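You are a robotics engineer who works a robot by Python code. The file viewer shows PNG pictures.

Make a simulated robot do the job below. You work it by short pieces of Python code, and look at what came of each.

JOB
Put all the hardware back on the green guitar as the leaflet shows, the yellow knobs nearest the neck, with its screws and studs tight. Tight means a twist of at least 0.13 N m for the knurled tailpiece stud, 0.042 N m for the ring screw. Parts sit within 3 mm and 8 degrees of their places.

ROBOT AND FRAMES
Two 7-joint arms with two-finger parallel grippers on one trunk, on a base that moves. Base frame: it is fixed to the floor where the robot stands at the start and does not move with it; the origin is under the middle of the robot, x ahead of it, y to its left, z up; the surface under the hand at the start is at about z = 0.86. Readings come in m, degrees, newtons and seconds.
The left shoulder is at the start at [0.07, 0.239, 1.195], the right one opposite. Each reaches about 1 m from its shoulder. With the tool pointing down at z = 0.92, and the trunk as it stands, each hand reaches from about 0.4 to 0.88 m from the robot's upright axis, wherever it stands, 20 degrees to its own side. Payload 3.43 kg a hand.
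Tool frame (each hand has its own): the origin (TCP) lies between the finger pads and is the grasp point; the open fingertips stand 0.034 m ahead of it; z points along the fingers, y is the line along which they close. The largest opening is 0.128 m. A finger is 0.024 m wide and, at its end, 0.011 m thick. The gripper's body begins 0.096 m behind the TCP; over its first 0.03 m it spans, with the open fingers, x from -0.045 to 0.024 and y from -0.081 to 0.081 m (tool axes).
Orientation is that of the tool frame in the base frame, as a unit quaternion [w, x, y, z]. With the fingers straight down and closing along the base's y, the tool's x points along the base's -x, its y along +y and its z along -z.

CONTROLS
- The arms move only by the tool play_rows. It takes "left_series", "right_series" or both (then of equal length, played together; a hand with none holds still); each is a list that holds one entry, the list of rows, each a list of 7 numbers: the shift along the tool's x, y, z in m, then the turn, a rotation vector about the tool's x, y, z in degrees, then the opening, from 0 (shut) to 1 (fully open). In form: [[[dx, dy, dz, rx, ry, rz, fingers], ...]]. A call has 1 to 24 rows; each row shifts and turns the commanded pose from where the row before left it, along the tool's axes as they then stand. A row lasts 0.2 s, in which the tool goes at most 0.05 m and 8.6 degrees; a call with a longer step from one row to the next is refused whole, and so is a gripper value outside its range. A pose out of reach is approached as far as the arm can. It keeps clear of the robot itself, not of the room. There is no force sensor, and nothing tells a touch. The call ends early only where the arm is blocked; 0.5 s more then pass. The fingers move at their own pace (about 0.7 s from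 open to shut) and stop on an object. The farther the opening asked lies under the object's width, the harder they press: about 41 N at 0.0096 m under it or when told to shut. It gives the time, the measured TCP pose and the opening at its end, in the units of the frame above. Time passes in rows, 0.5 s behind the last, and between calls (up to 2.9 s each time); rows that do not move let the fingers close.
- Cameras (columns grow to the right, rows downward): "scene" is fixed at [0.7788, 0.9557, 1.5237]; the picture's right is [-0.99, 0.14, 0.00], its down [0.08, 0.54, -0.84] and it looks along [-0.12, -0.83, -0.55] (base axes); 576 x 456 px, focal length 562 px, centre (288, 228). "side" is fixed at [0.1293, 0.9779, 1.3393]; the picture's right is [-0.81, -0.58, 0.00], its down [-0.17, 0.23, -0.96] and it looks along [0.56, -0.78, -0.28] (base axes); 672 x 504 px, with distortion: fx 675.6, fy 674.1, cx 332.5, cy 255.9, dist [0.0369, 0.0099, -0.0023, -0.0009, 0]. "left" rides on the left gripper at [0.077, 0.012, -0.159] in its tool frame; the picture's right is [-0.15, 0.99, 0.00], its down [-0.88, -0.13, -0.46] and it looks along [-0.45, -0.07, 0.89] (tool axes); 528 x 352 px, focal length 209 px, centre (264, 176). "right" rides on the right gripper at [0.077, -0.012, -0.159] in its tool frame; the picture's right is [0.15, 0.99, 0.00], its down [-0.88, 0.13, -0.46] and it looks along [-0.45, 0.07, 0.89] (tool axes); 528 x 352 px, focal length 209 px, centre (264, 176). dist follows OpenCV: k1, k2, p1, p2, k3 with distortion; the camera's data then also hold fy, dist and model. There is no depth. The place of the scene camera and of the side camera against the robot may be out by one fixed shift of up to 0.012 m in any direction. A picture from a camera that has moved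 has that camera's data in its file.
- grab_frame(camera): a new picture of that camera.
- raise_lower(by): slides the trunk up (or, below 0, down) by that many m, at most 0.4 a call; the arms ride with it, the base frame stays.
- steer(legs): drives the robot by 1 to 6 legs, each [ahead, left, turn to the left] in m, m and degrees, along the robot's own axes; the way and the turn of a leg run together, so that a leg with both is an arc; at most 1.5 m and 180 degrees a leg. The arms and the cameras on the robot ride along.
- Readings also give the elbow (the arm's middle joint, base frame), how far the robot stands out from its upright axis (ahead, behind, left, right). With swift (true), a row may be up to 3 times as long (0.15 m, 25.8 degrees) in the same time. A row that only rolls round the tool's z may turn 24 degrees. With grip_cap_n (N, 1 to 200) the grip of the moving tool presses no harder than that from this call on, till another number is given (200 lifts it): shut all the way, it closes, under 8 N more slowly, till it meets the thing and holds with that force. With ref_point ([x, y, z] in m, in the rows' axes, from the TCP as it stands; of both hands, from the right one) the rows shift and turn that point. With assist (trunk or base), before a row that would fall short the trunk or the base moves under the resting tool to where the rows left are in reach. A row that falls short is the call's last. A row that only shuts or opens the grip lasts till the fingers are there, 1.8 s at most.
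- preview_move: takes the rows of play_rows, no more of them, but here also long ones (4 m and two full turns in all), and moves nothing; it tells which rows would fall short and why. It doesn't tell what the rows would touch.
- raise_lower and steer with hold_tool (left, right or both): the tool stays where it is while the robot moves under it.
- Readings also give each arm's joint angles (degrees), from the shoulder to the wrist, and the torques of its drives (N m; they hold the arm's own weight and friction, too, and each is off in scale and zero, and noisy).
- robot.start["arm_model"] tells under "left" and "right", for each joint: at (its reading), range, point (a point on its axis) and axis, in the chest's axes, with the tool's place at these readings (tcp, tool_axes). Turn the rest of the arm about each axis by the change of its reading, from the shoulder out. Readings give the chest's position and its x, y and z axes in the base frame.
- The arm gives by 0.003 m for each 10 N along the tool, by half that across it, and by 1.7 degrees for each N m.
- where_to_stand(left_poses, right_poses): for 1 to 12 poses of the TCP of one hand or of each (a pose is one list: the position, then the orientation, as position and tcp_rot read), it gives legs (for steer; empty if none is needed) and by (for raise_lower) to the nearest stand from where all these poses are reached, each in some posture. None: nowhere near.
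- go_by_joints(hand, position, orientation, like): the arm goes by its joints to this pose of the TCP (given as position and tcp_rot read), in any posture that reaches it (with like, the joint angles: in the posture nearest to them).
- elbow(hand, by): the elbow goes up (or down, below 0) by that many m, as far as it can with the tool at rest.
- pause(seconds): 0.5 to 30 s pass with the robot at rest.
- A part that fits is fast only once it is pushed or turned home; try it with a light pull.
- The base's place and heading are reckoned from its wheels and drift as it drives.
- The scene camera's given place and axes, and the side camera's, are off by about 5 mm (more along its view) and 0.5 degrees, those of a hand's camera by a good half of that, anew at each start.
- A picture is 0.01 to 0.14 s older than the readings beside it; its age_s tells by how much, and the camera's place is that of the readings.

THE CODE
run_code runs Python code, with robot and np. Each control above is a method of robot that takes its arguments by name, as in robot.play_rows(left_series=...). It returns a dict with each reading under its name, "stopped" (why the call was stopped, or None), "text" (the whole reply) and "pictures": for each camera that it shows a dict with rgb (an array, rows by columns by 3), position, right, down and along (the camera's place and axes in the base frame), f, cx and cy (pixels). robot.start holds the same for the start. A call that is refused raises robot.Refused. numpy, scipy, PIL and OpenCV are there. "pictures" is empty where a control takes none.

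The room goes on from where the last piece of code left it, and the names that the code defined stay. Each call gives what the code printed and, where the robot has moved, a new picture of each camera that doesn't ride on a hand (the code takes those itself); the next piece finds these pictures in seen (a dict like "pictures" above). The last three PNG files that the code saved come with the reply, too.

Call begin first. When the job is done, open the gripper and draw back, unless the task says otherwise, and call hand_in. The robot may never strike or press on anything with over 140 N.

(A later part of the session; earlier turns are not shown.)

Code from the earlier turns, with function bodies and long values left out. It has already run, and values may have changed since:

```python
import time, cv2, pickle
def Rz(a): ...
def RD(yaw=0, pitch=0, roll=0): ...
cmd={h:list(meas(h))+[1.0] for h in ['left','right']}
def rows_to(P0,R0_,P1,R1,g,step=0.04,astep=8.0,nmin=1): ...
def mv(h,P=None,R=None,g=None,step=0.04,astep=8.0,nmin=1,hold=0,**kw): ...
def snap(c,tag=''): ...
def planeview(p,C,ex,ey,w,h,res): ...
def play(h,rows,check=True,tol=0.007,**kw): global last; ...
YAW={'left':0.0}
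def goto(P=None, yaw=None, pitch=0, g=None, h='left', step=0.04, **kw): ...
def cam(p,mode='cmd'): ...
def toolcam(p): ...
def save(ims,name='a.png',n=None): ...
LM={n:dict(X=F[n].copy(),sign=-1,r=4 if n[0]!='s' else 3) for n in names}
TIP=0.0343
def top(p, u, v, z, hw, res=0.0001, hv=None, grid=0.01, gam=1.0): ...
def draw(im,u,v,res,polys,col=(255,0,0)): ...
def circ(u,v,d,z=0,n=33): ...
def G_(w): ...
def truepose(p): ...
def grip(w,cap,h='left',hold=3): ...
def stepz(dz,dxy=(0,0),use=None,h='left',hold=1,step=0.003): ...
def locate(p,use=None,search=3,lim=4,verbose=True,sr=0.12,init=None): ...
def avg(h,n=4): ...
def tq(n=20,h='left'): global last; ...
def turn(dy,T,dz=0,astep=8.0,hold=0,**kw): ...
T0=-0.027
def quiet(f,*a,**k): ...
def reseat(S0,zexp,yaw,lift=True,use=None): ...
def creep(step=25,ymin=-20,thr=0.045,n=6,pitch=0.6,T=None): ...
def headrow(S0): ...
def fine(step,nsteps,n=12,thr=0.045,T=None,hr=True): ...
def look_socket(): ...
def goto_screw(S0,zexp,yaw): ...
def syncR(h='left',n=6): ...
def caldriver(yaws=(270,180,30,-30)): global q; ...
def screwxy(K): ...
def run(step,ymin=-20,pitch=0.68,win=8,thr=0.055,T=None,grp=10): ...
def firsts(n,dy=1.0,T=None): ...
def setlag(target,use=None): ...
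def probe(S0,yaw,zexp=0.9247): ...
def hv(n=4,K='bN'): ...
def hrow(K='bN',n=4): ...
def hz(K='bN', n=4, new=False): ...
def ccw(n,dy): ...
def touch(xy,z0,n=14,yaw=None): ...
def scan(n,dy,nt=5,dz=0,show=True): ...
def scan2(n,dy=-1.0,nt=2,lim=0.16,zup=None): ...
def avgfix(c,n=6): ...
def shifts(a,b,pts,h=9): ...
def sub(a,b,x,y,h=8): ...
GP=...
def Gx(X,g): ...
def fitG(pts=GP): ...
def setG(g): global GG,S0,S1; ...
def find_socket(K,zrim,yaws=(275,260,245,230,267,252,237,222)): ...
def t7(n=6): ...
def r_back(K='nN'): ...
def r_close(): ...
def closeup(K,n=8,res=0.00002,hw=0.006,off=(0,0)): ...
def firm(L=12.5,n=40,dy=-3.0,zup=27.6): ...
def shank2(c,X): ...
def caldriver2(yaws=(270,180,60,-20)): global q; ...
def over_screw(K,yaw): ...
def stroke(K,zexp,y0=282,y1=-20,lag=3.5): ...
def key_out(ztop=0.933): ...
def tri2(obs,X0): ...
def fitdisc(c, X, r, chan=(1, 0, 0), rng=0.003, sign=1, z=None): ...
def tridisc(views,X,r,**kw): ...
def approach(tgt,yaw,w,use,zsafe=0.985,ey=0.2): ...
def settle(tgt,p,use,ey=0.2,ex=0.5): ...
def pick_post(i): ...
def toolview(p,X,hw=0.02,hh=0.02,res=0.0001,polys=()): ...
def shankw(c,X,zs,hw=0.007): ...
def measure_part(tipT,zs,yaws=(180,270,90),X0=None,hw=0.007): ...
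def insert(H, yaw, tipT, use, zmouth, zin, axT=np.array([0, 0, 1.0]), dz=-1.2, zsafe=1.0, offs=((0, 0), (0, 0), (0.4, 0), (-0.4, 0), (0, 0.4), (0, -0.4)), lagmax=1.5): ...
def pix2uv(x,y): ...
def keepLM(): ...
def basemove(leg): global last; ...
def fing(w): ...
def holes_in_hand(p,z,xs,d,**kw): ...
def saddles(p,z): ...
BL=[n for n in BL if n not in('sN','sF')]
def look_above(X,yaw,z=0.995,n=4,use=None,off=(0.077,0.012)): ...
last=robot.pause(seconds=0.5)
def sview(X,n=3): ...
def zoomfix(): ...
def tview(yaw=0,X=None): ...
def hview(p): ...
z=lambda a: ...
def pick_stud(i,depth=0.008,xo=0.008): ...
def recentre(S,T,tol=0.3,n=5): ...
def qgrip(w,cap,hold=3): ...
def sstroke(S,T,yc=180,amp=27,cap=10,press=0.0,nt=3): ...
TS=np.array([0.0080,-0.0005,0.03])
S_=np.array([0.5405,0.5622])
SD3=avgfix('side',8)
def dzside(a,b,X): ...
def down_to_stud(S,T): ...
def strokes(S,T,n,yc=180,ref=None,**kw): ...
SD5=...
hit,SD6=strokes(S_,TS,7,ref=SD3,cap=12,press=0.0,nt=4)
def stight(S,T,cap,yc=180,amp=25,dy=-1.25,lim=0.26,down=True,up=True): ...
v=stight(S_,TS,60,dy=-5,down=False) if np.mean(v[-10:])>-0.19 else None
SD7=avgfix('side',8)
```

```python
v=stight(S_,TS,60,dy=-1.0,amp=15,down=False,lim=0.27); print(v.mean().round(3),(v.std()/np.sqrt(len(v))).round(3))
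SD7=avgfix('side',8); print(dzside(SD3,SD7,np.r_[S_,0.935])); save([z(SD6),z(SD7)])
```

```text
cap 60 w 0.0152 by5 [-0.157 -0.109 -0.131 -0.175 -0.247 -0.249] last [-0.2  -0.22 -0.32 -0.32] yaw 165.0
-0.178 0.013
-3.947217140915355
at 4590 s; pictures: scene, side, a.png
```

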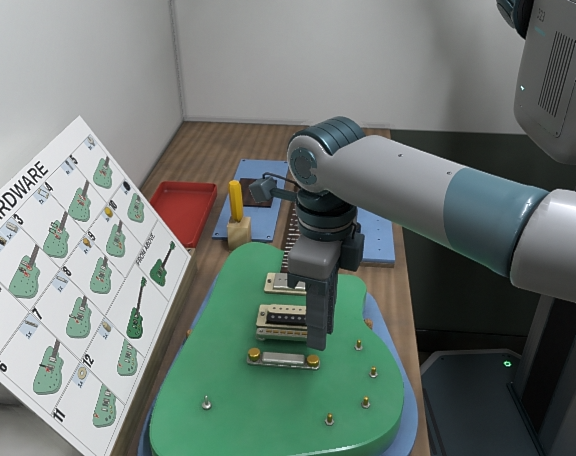

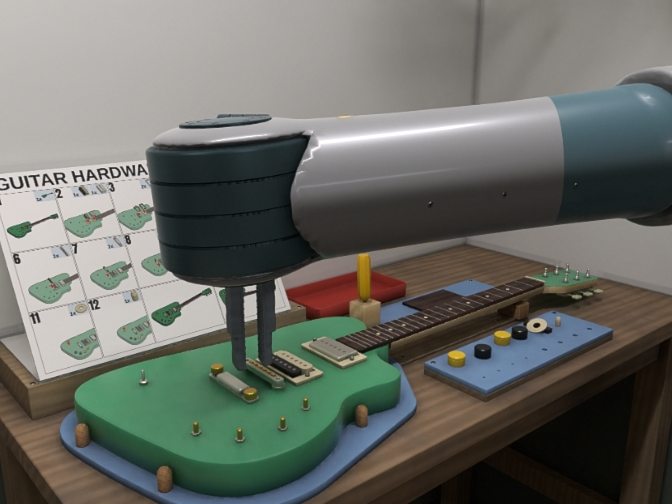

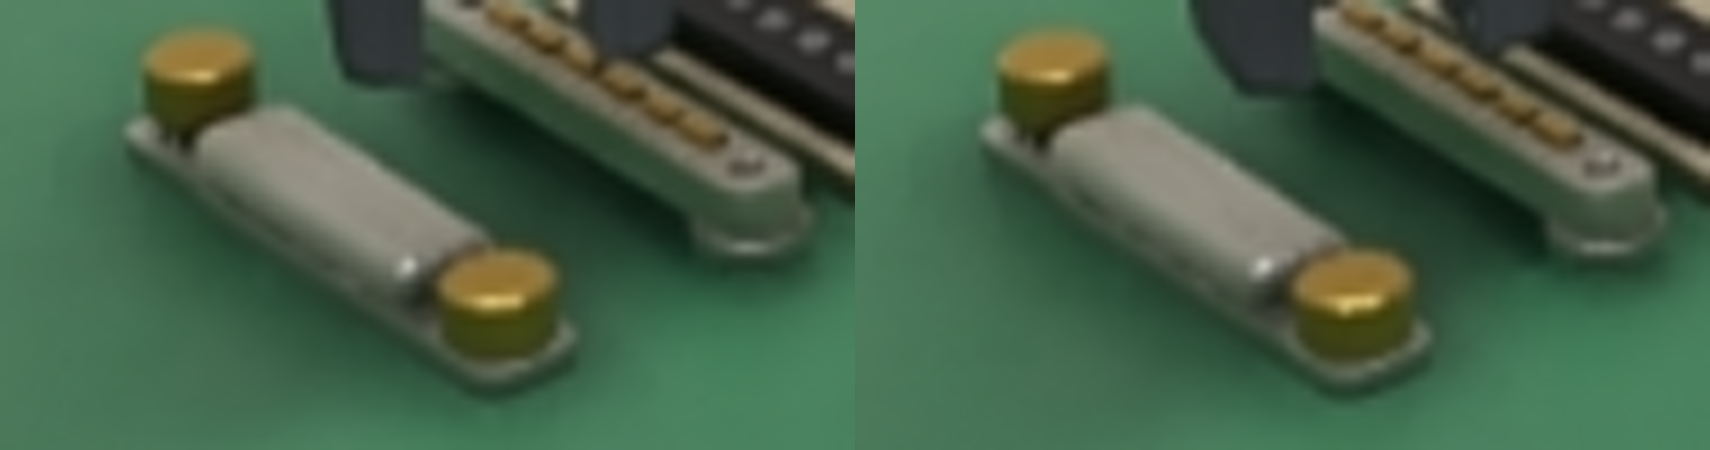

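```python
def trial(S,T,steps,n=6,yc=180,cap=60):
    out={s:[] for s in steps}; base=[]; rest={s:[] for s in steps}
    for i in range(n):
        for s in steps:
            turn(yc+s/2-YAW['left'],T); recentre(S,T,tol=0.25); qgrip(0,cap,hold=3); base+=list(tq(2)[:,6]-T0)
            turn(-s,T,check=False); out[s].append(last['left_joint torques'][6]-T0); rest[s].append(tq(3)[:,6]-T0); qgrip(0.0215,cap,hold=1)
    print('baseline',np.mean(base).round(3))
    for s in steps: print(s,'first',np.mean(out[s]).round(3),'then',np.mean(rest[s],0).round(3))
down_to_stud(S_,TS); trial(S_,TS,(1.5,6))
mv('left',cmd['left'][0]+[0,0,0.045],step=0.01); SD8=avgfix('side',12); print(dzside(SD3,SD8,np.r_[S_,0.935]))
```

```text
baseline -0.021
1.5 first -0.223 then [-0.113 -0.126 -0.096]
6 first -0.161 then [-0.118 -0.095 -0.046]
-3.9248010751736477
at 4682 s; pictures: scene, side
```

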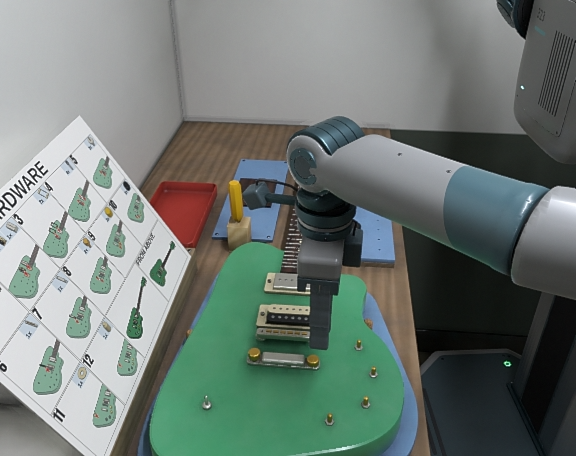

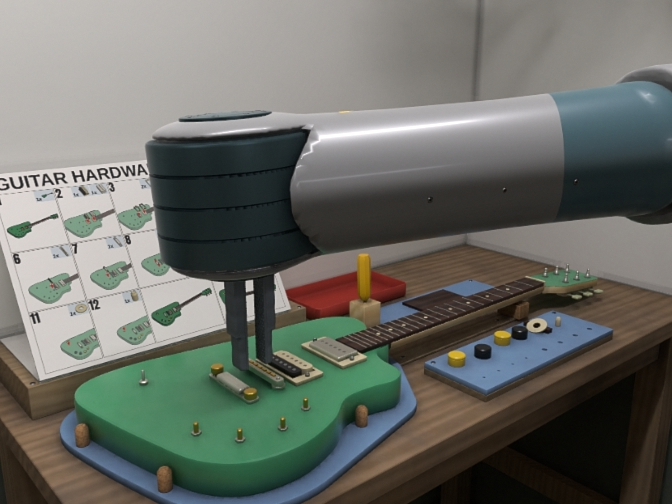

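```python
ZT=0.9257+TIP
def brisk(S,T,yc=180,amp=20,n=2):
    for i in range(n):
        turn(yc+amp-YAW['left'],T); recentre(S,T,tol=0.25); qgrip(0,60,hold=3)
        turn(-2*amp,T,check=False); print('brisk',round(last['left_joint torques'][6]-T0,2),(tq(2)[:,6]-T0).round(2),last['left_gripper_width']); qgrip(0.0215,60,hold=1)
down_to_stud(S_,TS); brisk(S_,TS)
mv('left',cmd['left'][0]+[0,0,0.045],step=0.01); SD9=avgfix('side',12); print(dzside(SD3,SD9,np.r_[S_,0.935]))
# far stud
TF_=np.array([-0.0080,-0.0005,0.03]); SF_=np.array([0.6226,0.5617])
goto([SF_[0]+0.008,SF_[1],cmd['left'][0][2]],180); ZT=0.9283+TIP
hit,SE1=strokes(SF_,TF_,7,ref=SD9,cap=12,press=1.0)
save([z(SD9),z(SE1)])
```

```text
brisk -0.21 [-0.18 -0.04] 0.0156
brisk -0.28 [-0.18 -0.17] 0.0156
-3.9778073539958654
(0.01, 0.01, 0.0159) (0.06, -0.0, 0.016) (0.11, 0.09, 0.0157) (0.03, -0.04, 0.016) (0.0, -0.01, 0.016) (0.01, -0.01, 0.0159) (0.04, 0.02, 0.016) 
dz -1.53 hit False
at 4773 s; pictures: scene, side, a.png
```

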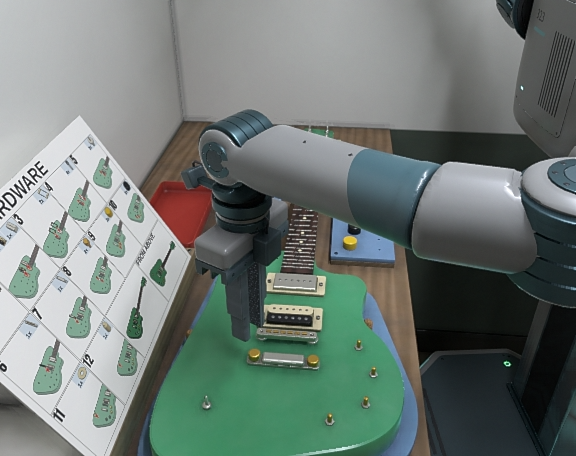

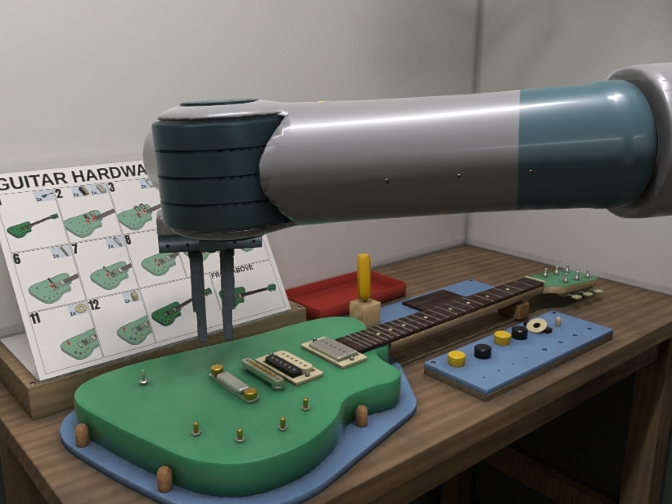

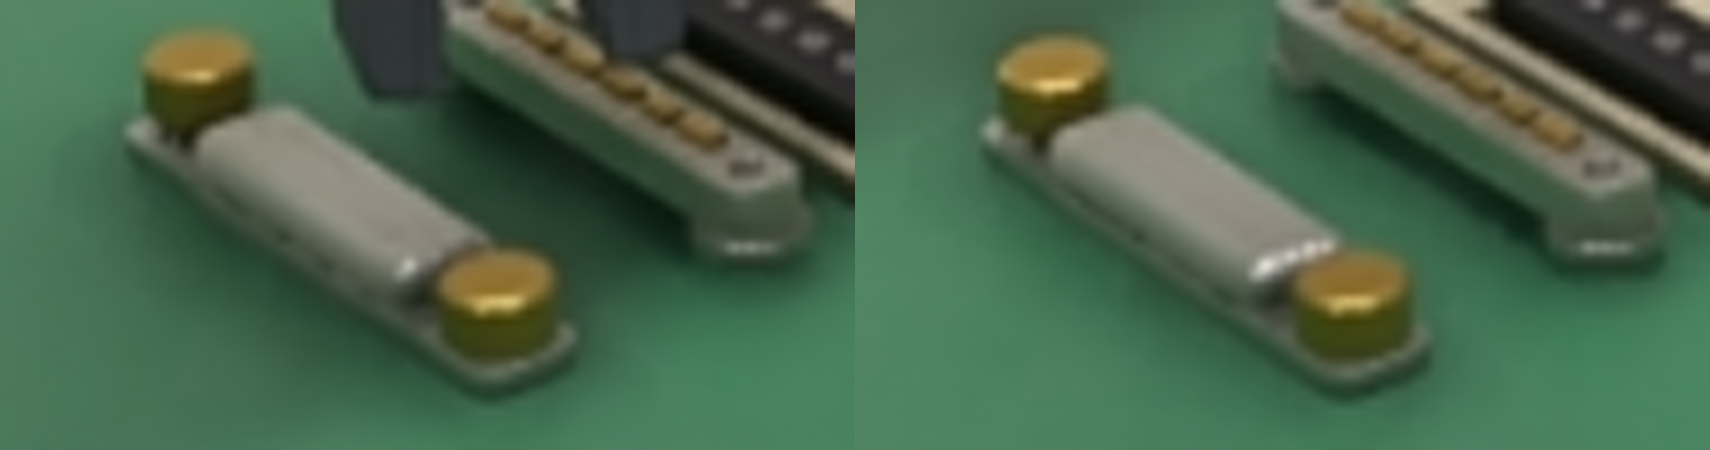

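```python
hit,SE2=strokes(SF_,TF_,8,ref=SD9,cap=12,press=0.6)
ZT=0.9268+TIP
hit,SE3=strokes(SF_,TF_,7,ref=SD9,cap=12)
save([z(SE2),z(SE3)])
```

```text
(-0.02, 0.0, 0.0159) (-0.03, 0.04, 0.0161) (0.04, 0.03, 0.016) (-0.02, -0.03, 0.0159) (0.0, 0.08, 0.0159) (0.04, 0.05, 0.0159) (-0.08, -0.02, 0.0158) (0.0, 0.06, 0.0162) 
dz -2.9 hit False
(-0.06, -0.01, 0.0158) (-0.02, 0.05, 0.0158) (-0.06, 0.01, 0.0163) (0.24, 0.1, 0.0159) (-0.03, 0.01, 0.0164) (-0.01, -0.01, 0.0161) (-0.04, 0.0, 0.0163) 
dz -4.14 hit False
at 4926 s; pictures: scene, side, a.png
```

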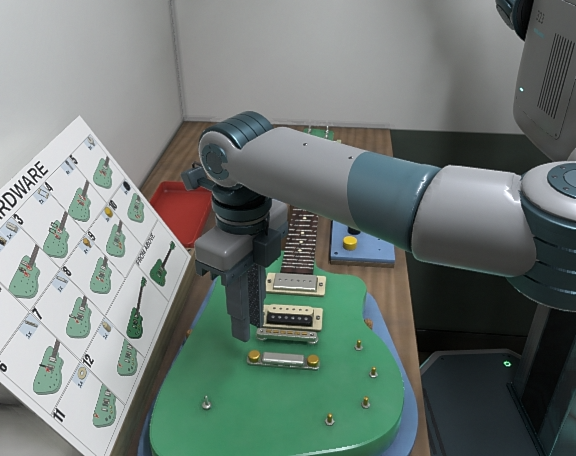

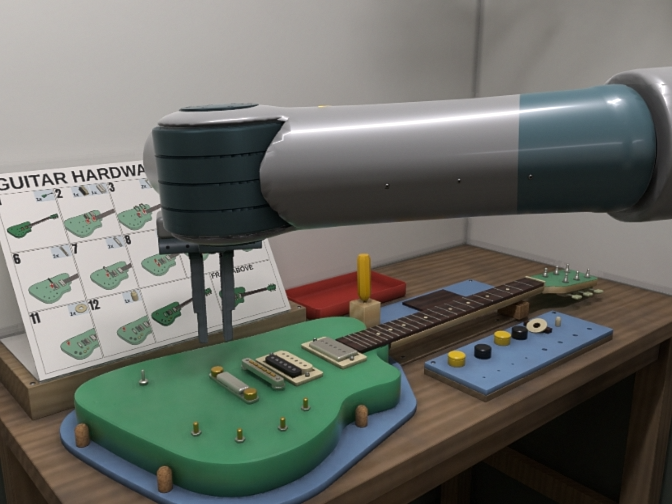

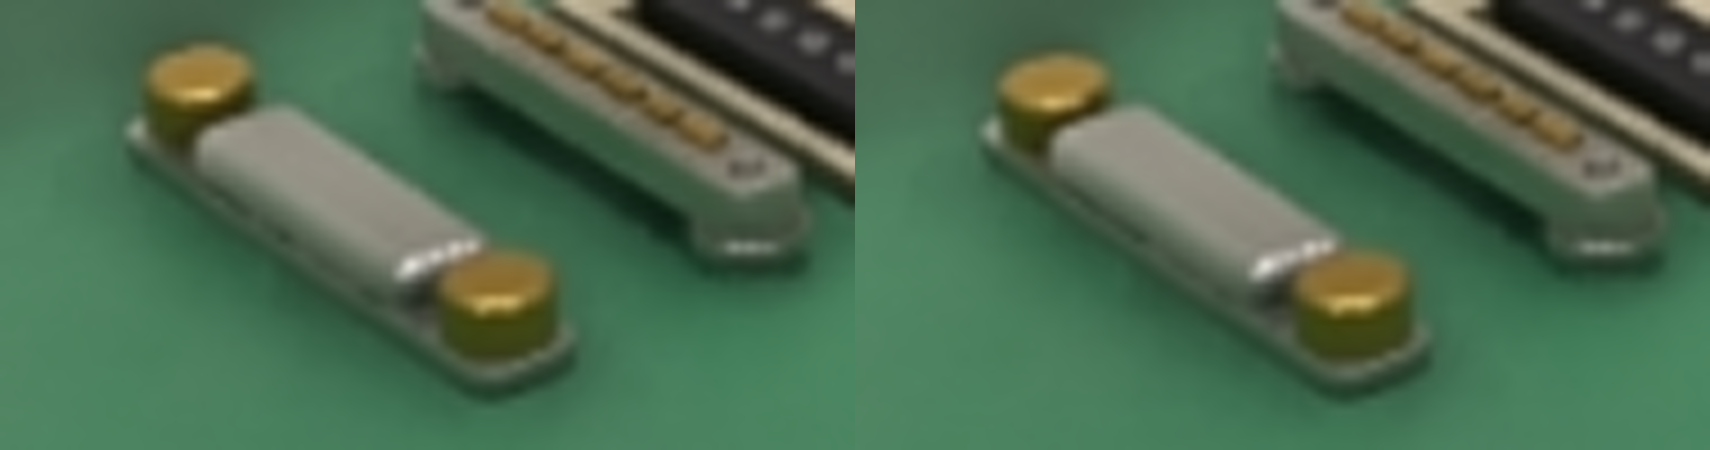

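```python
ZT=0.9262+TIP
hit,SE4=strokes(SF_,TF_,4,ref=SD9,cap=14)
hit,SE5=strokes(SF_,TF_,3,ref=SD9,cap=14)
save([z(SE3),z(SE5)])
```

```text
(-0.04, 0.07, 0.0159) (0.06, 0.05, 0.0159) (-0.01, 0.05, 0.0156) (-0.01, 0.0, 0.0162) 
dz -4.35 hit False
(-0.06, 0.01, 0.0163) (-0.04, -0.0, 0.016) (0.01, 0.03, 0.0159) 
dz -4.33 hit False
at 5002 s; pictures: scene, side, a.png
```

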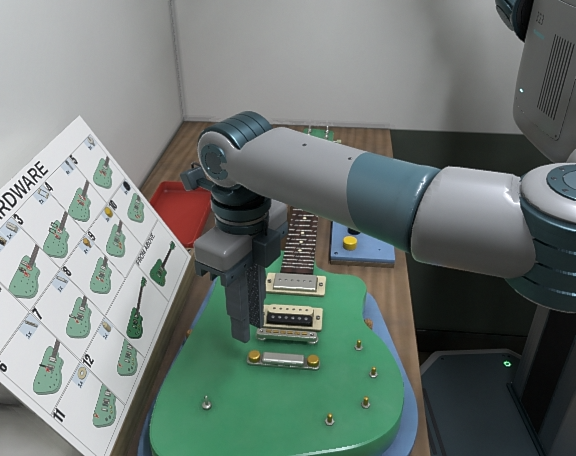

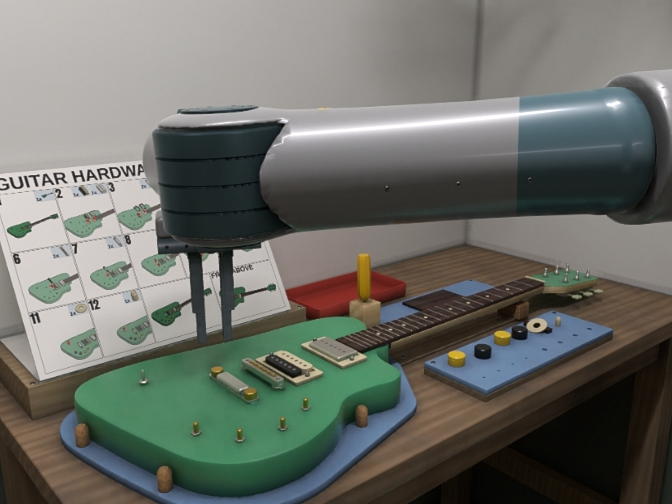

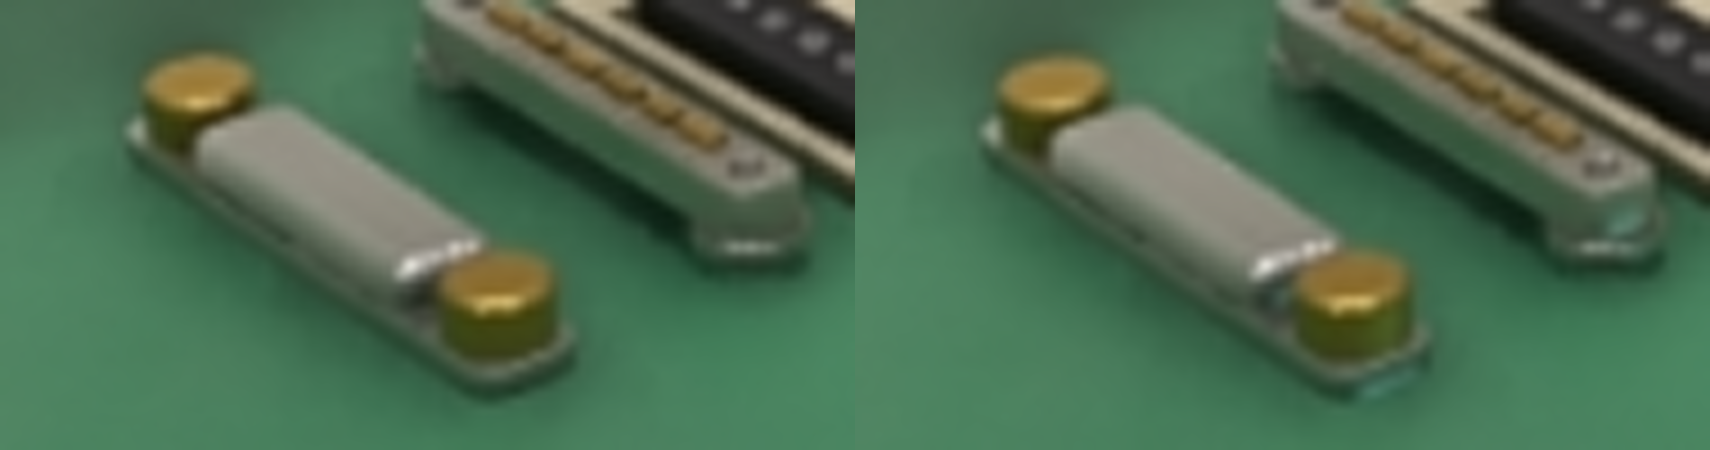

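```python
ZT=0.9257+TIP
v=stight(SF_,TF_,60,dy=-1.25,up=False,lim=0.3)
brisk(SF_,TF_,n=3)
trial(SF_,TF_,(1.5,),n=8)
mv('left',cmd['left'][0]+[0,0,0.045],step=0.01); SE6=avgfix('side',12); print(dzside(SD9,SE6,np.r_[SF_,0.935])); save([z(SE5),z(SE6)])
```

```text
cap 60 w 0.015 by5 [-0.085 -0.087 -0.117 -0.151 -0.147 -0.167 -0.171 -0.131] last [-0.11 -0.18 -0.15 -0.05] yaw 155.0
brisk -0.23 [-0.01 -0.09] 0.0153
brisk -0.03 [-0.05 -0.01] 0.0155
brisk -0.19 [-0.08 -0.08] 0.0155
baseline -0.038
1.5 first -0.132 then [-0.069 -0.099 -0.058]
-4.380797979382679
at 5116 s; pictures: scene, side, a.png
```

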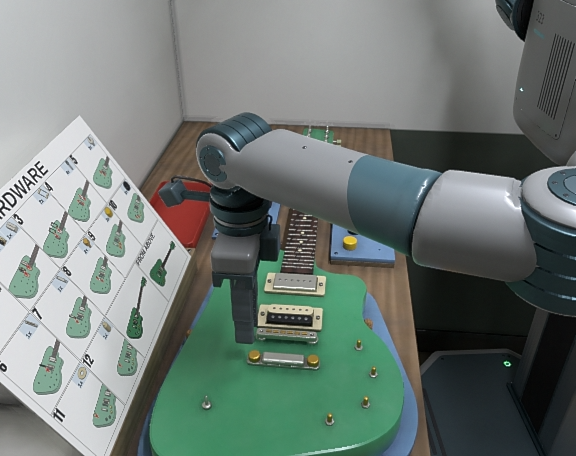

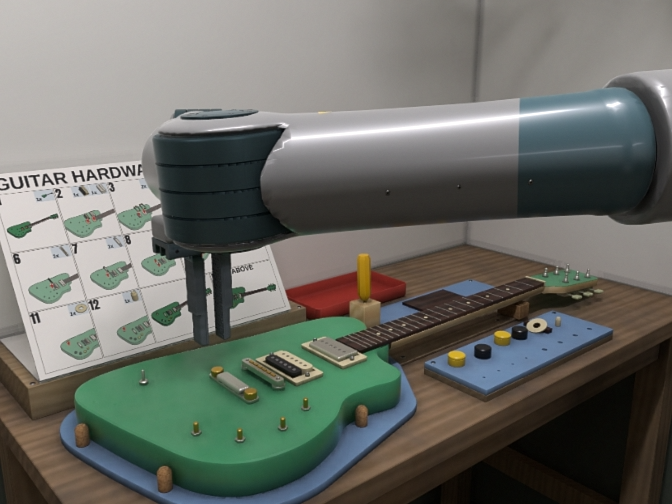

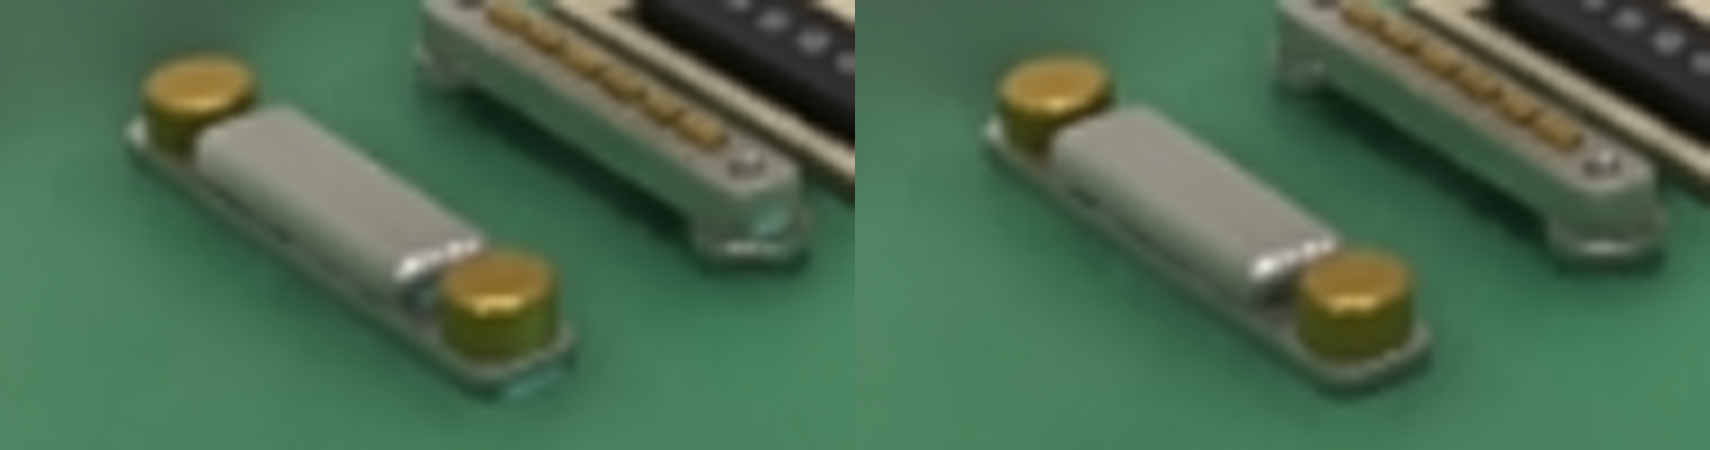

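```python
ZT=0.9277+TIP; down_to_stud(SF_,TF_); turn(180-YAW['left'],TF_)
def zz():
    p=snap('left'); quiet(locate,p,use=BL,verbose=False); return round(float(truepose(p)[0][2]-TIP)*1000-900,2)
for cap in (6,12,41):
    recentre(SF_,TF_); qgrip(0,cap,hold=5); z0=zz(); w=last['left_gripper_width']
    mv('left',cmd['left'][0]-[0,0,0.0038],check=False); zs=[zz()]; t0=last['t']
    for i in range(4): last=robot.pause(seconds=0.5); zs.append(zz())
    print('cap',cap,w,'z0',z0,zs,round(last['t']-t0,1))
    mv('left',cmd['left'][0]+[0,0,(z0-zs[-1])*-1e-3+0.0038],check=False); qgrip(0.0215,cap,hold=1)
mv('left',cmd['left'][0]+[0,0,0.045],step=0.01)
```

```text
cap 6 0.0162 z0 27.13 [26.23, 25.93, 25.93, 25.96, 25.8] 2.0
cap 12 0.016 z0 27.93 [27.75, 27.34, 27.11, 27.14, 27.06] 2.0
cap 41 0.0154 z0 26.82 [26.78, 26.98, 27.22, 27.09, 27.12] 2.0
at 5143 s; pictures: scene, side
```

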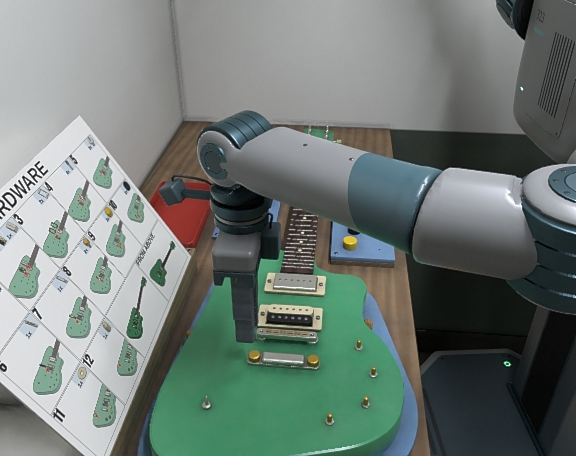

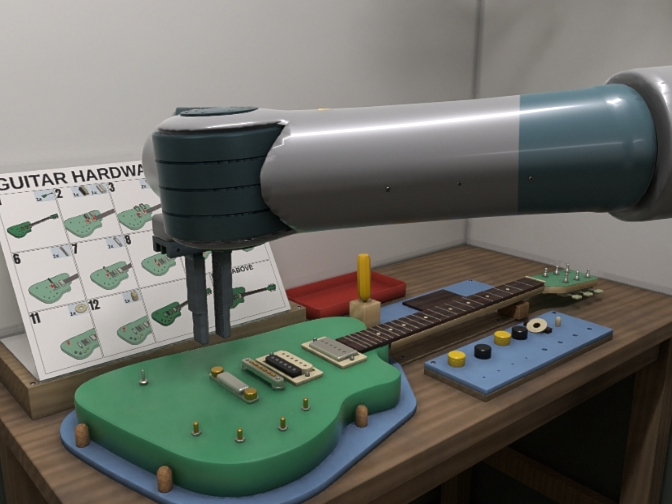

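```python
def swift_turn(dy,T):
    P,R,g=cmd['left']; X=P+R@T; Rb=Rz(dy)@R; Pb=X-Rb@T
    rows=rows_to(P,R,Pb,Rb,g,astep=26); assert len(rows)==1
    play('left',rows,check=False,swift=True); YAW['left']+=dy
def trial2(S,T,s,n=6,yc=180):
    f=[];b=[];r=[]
    for i in range(n):
        turn(yc+s/2-YAW['left'],T); recentre(S,T,tol=0.25); qgrip(0,60,hold=3); b+=list(tq(2)[:,6]-T0)
        swift_turn(-s,T); f.append(last['left_joint torques'][6]-T0); r.append(tq(3)[:,6]-T0); qgrip(0.0215,60,hold=1)
    print(s,'baseline',np.mean(b).round(3),'first',np.round(f,2),np.mean(f).round(3),'then',np.mean(r,0).round(3))
ZT=0.9255+TIP; TF2=np.array([-0.0060,-0.0005,0.03]); down_to_stud(SF_,TF2); trial2(SF_,TF2,18,n=8)
mv('left',cmd['left'][0]+[0,0,0.045],step=0.01); SE7=avgfix('side',12); print(dzside(SD9,SE7,np.r_[SF_,0.935]))
```

```text
18 baseline 0.0 first [-0.24 -0.18 -0.17 -0.24 -0.14 -0.08 -0.19 -0.24] -0.188 then [-0.112 -0.084 -0.069]
-4.411242351499354
at 5214 s; pictures: scene, side
```

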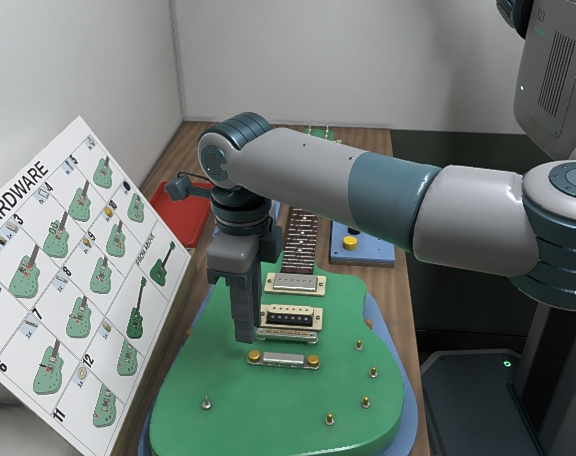

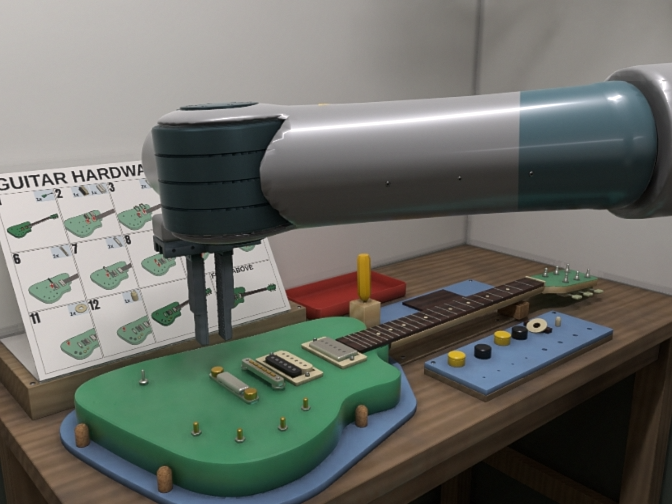

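```python
g=fitG([x for x in GP if (x[1],x[2]) not in((255,359),(313,364),(262,338),(312,341),(252,398),(218,377))]); print(GG)
mv('left',cmd['left'][0]+[0,0,0.01]); ims=[]; KV=[]
TOG=np.array([0.6717,0.6452,0.93])
for X,yaw in [(LM['k0']['X'],270),(LM['k1']['X'],270),(LM['k2']['X'],250),(LM['k3']['X'],250),(LM['k3']['X'],170),(LM['k2']['X'],0),(LM['k1']['X'],0),(LM['k0']['X'],0)]:
    try:
        P=np.array([X[0],X[1],0.99])-RD(yaw)@np.array([0.070,0.012,0]); goto([P[0],P[1],0.995],yaw,g=G_(0.07)); p=look_above(X,yaw,z=0.988,off=(0.070,0.012),n=6)
    except RuntimeError as e: print(str(e)[:200]); continue
    KV.append(p); im=top(p,X[0],X[1],0.935,0.01,0.00005); draw(im,X[0],X[1],0.00005,[circ(X[0],X[1],0.006)]); ims.append(im)
save(ims,n=4)
```

```text
G [ 0.435  0.5   -0.291] n 12 res 0.118
[ 0.4971  0.4435 -0.2203]
dev [ 1.19 -0.44  0.02  0.22 -0.1   0.05] n 18 0 res 0.08  []
dev [ 0.48 -0.68 -0.1   0.26 -0.13  0.06] n 14 0 res 0.07  []
dev [-0.9   0.41  0.87  0.19 -0.09  0.4 ] n 17 0 res 0.14  []
dev [ 0.44 -0.25 -0.21  0.07 -0.04  0.42] n 13 0 res 0.09  []
dev [-0.02  0.41 -0.6   0.16  0.02  0.42] n 4 0 res 0.12  []
dev [-0.31  0.1  -1.15 -0.07  0.12  0.39] n 19 0 res 0.1  []
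dev [ 0.16  0.42  0.31  0.01 -0.01  0.41] n 11 0 res 0.08  []
dev [ 0.21 -0.48  0.43 -0.07  0.11  0.41] n 17 0 res 0.16  []
at 5240 s; pictures: scene, side, a.png
```

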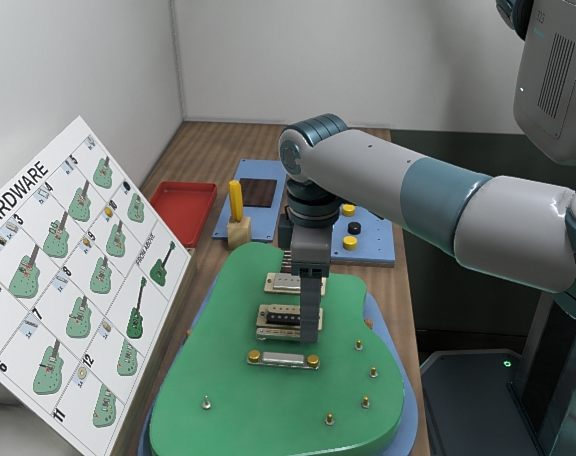

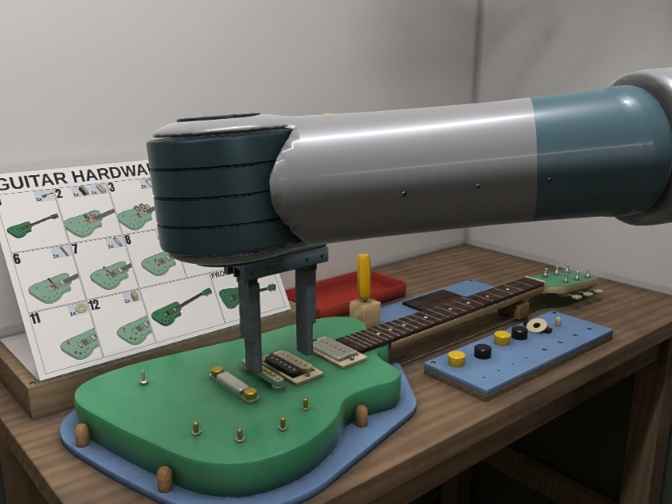

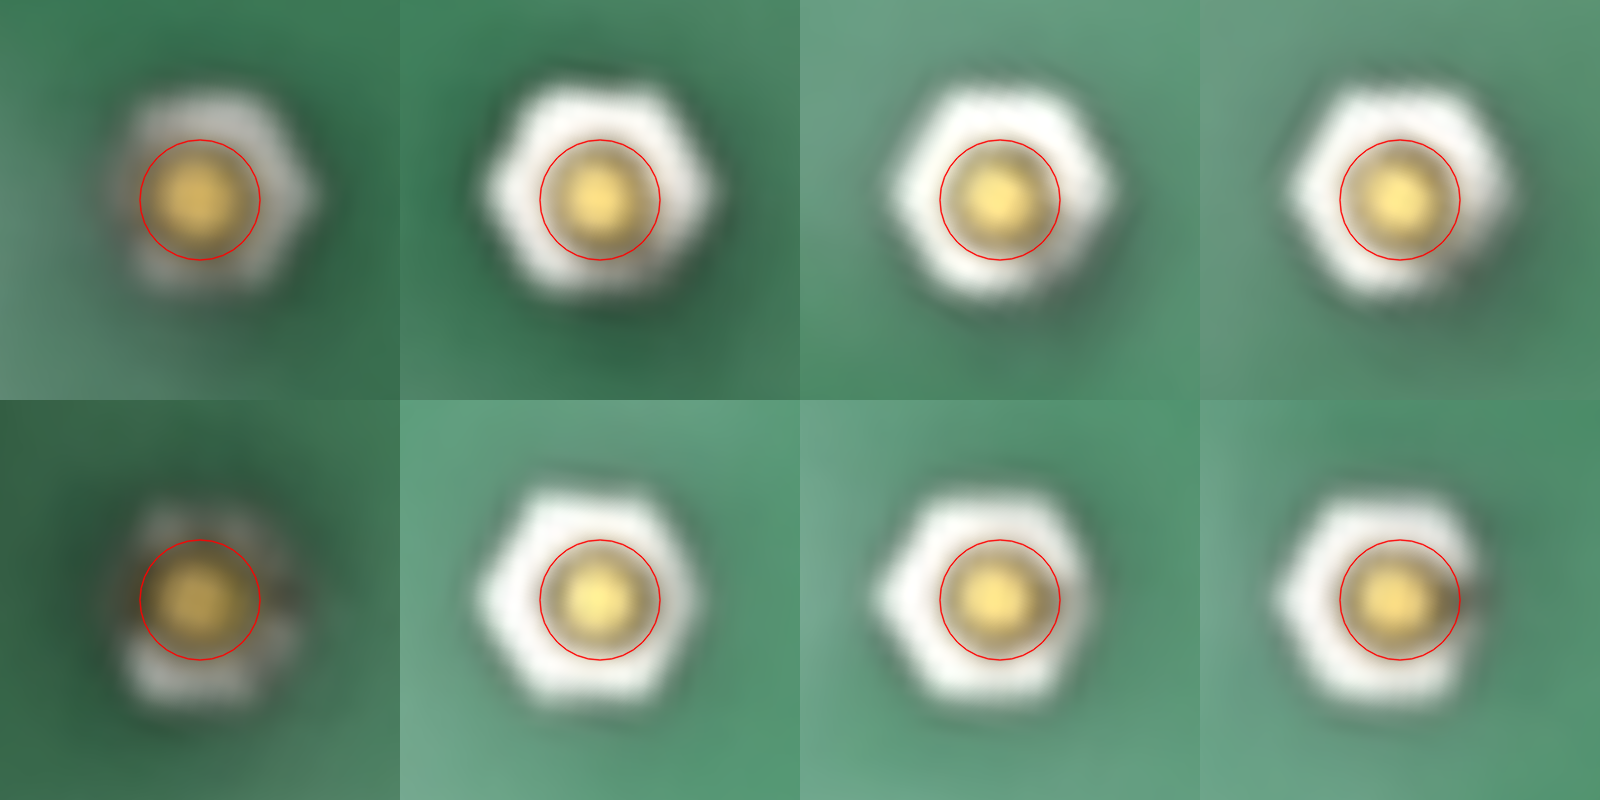

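```python
goto([0.53,0.48,1.02],90); goto([0.50,0.30,1.01],180,g=G_(0.09))
T1L=['t1','d2','d3','d4','d5','d6']; NV=[]
for (u,v,z,yaw) in [(0.45,0.22,0.965,180),(0.44,0.12,0.965,180),(0.45,0.03,0.965,180),(0.47,0.12,0.965,90),(0.48,0.22,0.965,90),(0.52,0.19,0.985,0),(0.52,0.07,0.985,0),(0.52,-0.02,0.985,0)]:
    try: goto([u,v,z],yaw)
    except RuntimeError as e: print(str(e)[:200]); continue
    mv('left',hold=1); p=avg('left',4); locate(p,use=T1L); NV.append(p)
    if p['ok']: cmd['left'][0]=cmd['left'][0]+p['dev'][:3]*1e-3
KN={}
for n,X,kw in [('y1',[0.490,0.220,0.897],dict(chan=(0.5,0.3,-0.8))),('y2',[0.495,0.099,0.897],dict(chan=(0.5,0.3,-0.8))),('b1',[0.480,0.164,0.897],dict(chan=(0,0.3,0.7),sign=-1)),('b2',[0.488,0.0575,0.897],dict(chan=(0,0.3,0.7),sign=-1))]:
    try: KN[n]=tridisc(NV,X,0.0125,**kw)
    except Exception as e: print(n,e)
save([top(p,0.48,0.10,0.897,0.035,0.0004,hv=0.15) for p in NV])
```

```text
dev [-0.48  0.14  0.53  0.05  0.08  0.42] n 0 61 res  0.06 []
dev [ 0.73 -0.05 -0.15  0.06  0.13  0.4 ] n 1 75 res 0.2 0.14 []
dev [-0.29 -0.04 -1.    0.15 -0.03  0.38] n 2 75 res 0.44 0.12 ['d3']
dev [-1.12  1.44  1.05  0.14 -0.04  0.35] n 2 31 res 0.16 0.09 []
dev [ 1.28  0.41  0.12 -0.03 -0.11  0.4 ] n 2 36 res 0.18 0.07 []
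dev [-1.16  0.26  0.38  0.   -0.09  0.34] n 3 80 res 0.19 0.06 []
dev [ 1.03 -1.62 -0.45  0.04  0.06  0.35] n 3 81 res 0.39 0.08 ['d6']
dev [-0.4   0.38  0.45  0.07  0.06  0.35] n 3 71 res 0.18 0.08 []
res [ 0.17  0.29 -0.36  0.04 -0.12 -0.1  -0.31 -0.01]
[0.4906 0.2189 0.8971] dia [26.9 27.2 27.  26.6]
res [ 0.    0.01 -0.41 -0.14  0.16 -0.12  0.06 -0.1  -0.17  0.01]
[0.4944 0.0992 0.8962] dia [26.6 27.5 26.7 27.  26.5]
res [-0.05 -0.18  0.08 -0.2  -0.05  0.02  0.11 -0.02 -0.13 -0.03  0.12 -0.19]
[0.4818 0.1659 0.8967] dia [25.3 27.2 26.4 26.4 26.6 26.4]
res [ 0.46 -0.12 -0.39  0.37  0.1  -0.41  0.06 -0.02  0.21 -0.25  0.01 -0.02]
[0.4896 0.0578 0.8963] dia [26.5 25.6 26.7 26.3 26.4 26.8]
at 5265 s; pictures: scene, side, a.png
```

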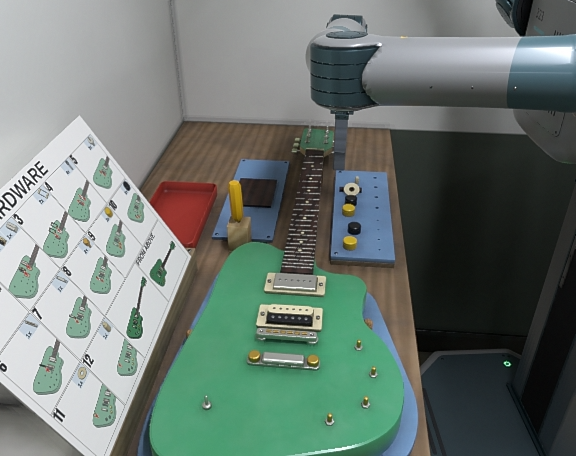

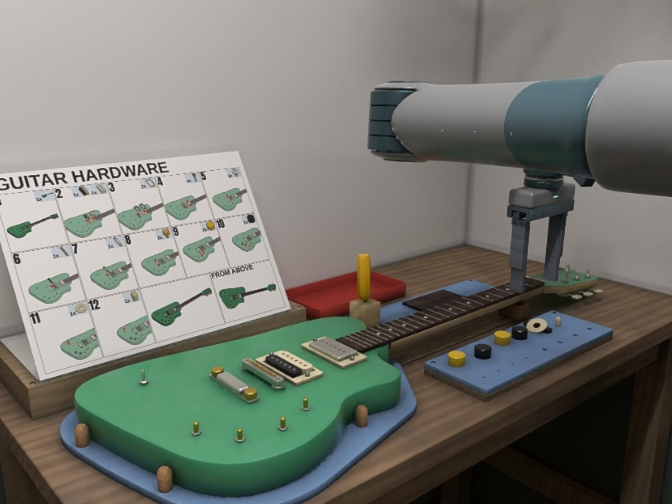

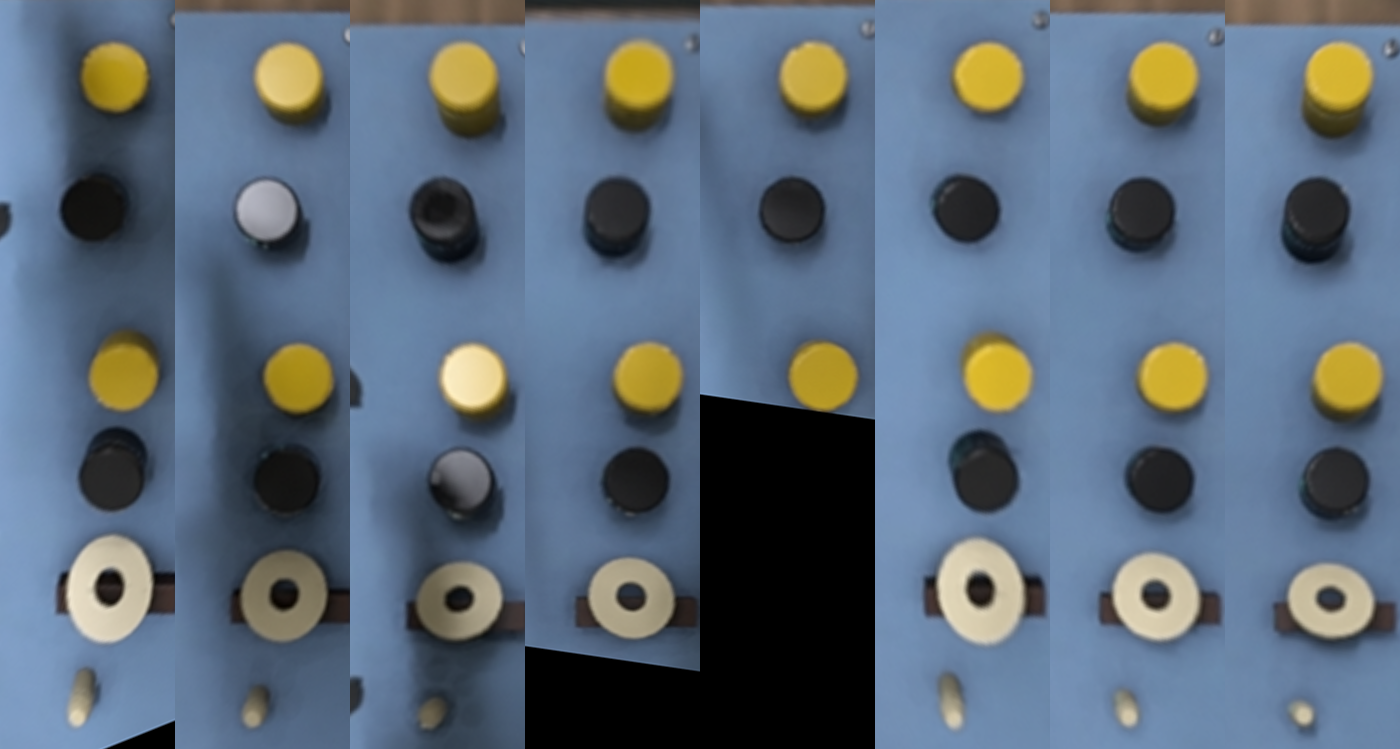

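```python
syncR()
def pick_knob(n,yaw=90):
    X=KN[n].copy(); X[2]=0.8966; kw=dict(chan=(0.5,0.3,-0.8)) if n[0]=='y' else dict(chan=(0,0.3,0.7),sign=-1)
    c=cmd['left'][0]; goto([c[0],c[1],max(c[2],0.99)]); P=np.array([X[0],X[1],0.99])-RD(yaw)@np.array([0.070,0.012,0]); goto(P,yaw,g=G_(0.036))
    p=look_above(X,yaw,z=0.96,off=(0.072,0.012),n=5,use=T1L); f=fitdisc(cam(p),X,0.013,**kw); print('centre',f)
    if f is not None and f[2]<0.2 and np.linalg.norm(f[0]-X)<0.002: X=f[0]
    tgt=np.array([X[0],X[1],0.8860+TIP])-RD(yaw)@np.array([0,-0.0004,0])
    p=approach(tgt,yaw,0.036,T1L,zsafe=0.96); p0=settle(tgt,p,T1L,ey=0.3,ex=0.5); p0=avg('left',3); locate(p0,use=T1L); Pg,Rg=truepose(p0); T=Rg.T@(X-Pg)
    grip(0,41); pg=avg('left',3); locate(pg,use=T1L); Pg,Rg=truepose(pg); T2_=Rg.T@(X-Pg); print('top in tool',T*1000,T2_*1000)
    for dz in (2,4): stepz(dz,use=T1L)
    mv('left',cmd['left'][0]+[0,0,0.02],step=0.005); mv('left',cmd['left'][0]+[0,0,0.05],step=0.02); p1=avg('left',4); locate(p1,use=T1L)
    T=np.array([(T[0]+T2_[0])/2,-0.0004,T[2]])
    ims=[]
    for p in (p0,pg,p1):
        im=np.ascontiguousarray(planeview(toolcam(p),np.array([0,0,T[2]]),np.array([1.,0,0]),np.array([0,1.,0]),0.044,0.04,0.0001)); cv2.circle(im,(int(220+T[0]*1e4),int(200+T[1]*1e4)),130,(255,0,0),1); ims.append(im)
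    save(ims+[top(p1,X[0],X[1],0.8826,0.02)]); return T
kT=pick_knob('y1')
```

```text
syncR [ 0.13 -0.23  0.13]
dev [ 0.12  0.02 -0.59 -0.14  0.18  0.11] n 3 28 res 0.36 0.06 ['d4']
centre (array([0.4906, 0.219 , 0.8966]), np.float64(0.013355691591125249), np.float64(0.18854891219585657))
dev [ 0.33 -0.48  0.73 -0.31  0.2   0.14] n 3 30 res 0.27 0.09 []
e [-0.29  0.32  0.25] 1
dev [-0.4   0.21 -0.21 -0.32  0.22  0.15] n 3 28 res 0.23 0.06 ['d5']
width 0.0261
dev [-0.29  0.7  -0.09 -0.3   0.33  0.11] n 3 29 res 0.27 0.08 ['d5']
top in tool [-0.4553 -0.2059 23.4426] [ 0.0371 -0.1468 23.5726]
cmd [0.4909 0.2184 0.9223] true [0.4906 0.2189 0.9213] dev [-0.31  0.49 -0.95 -0.32  0.31  0.15] w 0.0261
cmd [0.4909 0.2184 0.9263] true [0.4906 0.2191 0.9257] dev [-0.35  0.62 -0.55 -0.33  0.3   0.13] w 0.0261
dev [-0.34  0.74 -0.35 -0.28  0.28  0.21] n 4 30 res 0.19 0.11 []
at 5281 s; pictures: scene, side, a.png
```

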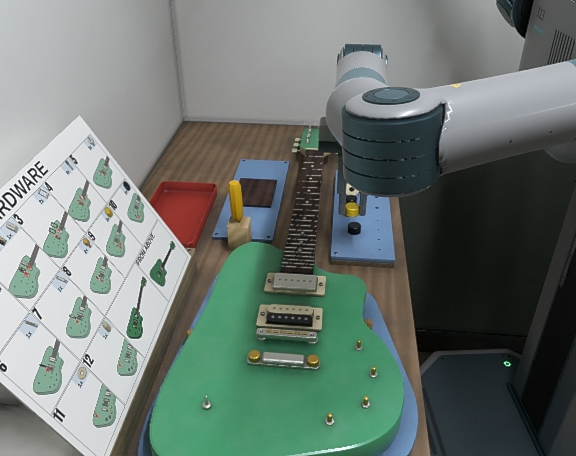

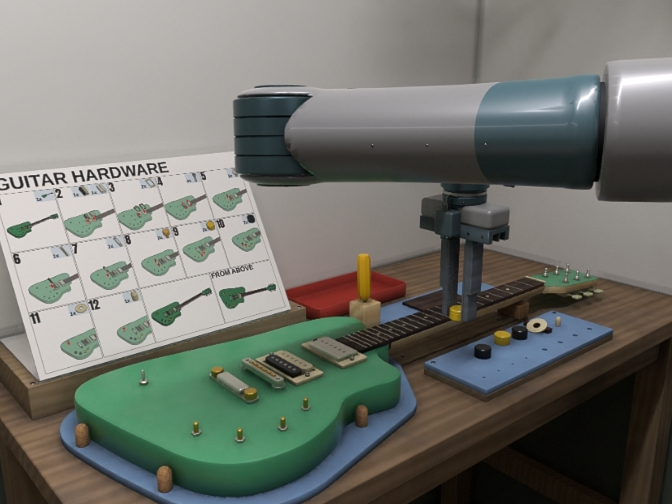

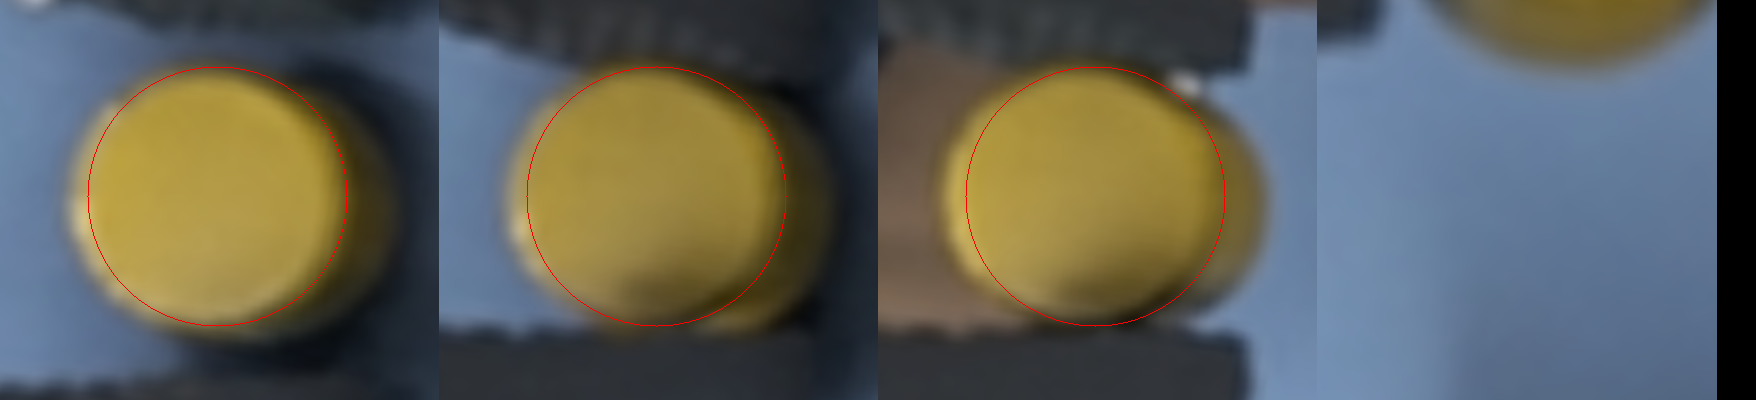

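```python
def put_knob(k,T,yaw=270):
    tipT=np.array([T[0],T[1],T[2]+0.014]); use=[n for n in BL if n!=k]
    c=cmd['left'][0]; goto([c[0],c[1],max(c[2],1.01)]); goto([0.51,0.40,1.01],180)
    ok,p=insert(LM[k]['X'],yaw,tipT,use,0.9355,0.9300,dz=-1.0,lagmax=1.7,zsafe=1.01,offs=((0,0),)); print(ok); return ok,p,tipT,use
ok,p,tipT,use=put_knob('k0',kT)
def zk(): 
    a=avgfix('side',6); return np.uint8(cv2.resize(a[375:455,175:330],None,fx=7,fy=7,interpolation=cv2.INTER_CUBIC).clip(0,255))
save([zk()])
```

```text
dev [ 1.01  0.28 -2.22  0.06  0.03  0.37] n 14 0 res 0.08  []
[ 0.08  0.3  -0.  ] [ 0.13  0.34 -0.  ] [ 0.17  0.29 -0.  ] [ 0.11  0.29 -0.  ] [-0.79 -0.52 -0.  ] [-0.07 -0.38 -0.  ] [ 0.18 -0.4  -0.  ] [ 0.16 -0.2  -0.  ] 
tip [0.478  0.5227 0.9377] lag [-0.02  0.08  0.67] w 0.0261
tip [0.478  0.5225 0.9364] lag [ 0.   -0.06  0.39] w 0.0261
tip [0.478  0.5224 0.9353] lag [ 0.06 -0.19  0.26] w 0.0261
tip [0.4781 0.5223 0.9342] lag [ 0.08 -0.3   0.16] w 0.0261
tip [0.4781 0.5232 0.9328] lag [ 0.11  0.55 -0.19] w 0.0261
tip [0.4781 0.5227 0.9328] lag [0.1  0.13 0.79] w 0.0261
tip [0.4781 0.5226 0.9317] lag [ 0.11 -0.02  0.68] w 0.0261
tip [0.4781 0.5225 0.9302] lag [ 0.07 -0.13  0.23] w 0.0261
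tip [0.478  0.5224 0.9291] lag [ 0.04 -0.24  0.11] w 0.0261
True
at 5299 s; pictures: scene, side, a.png
```

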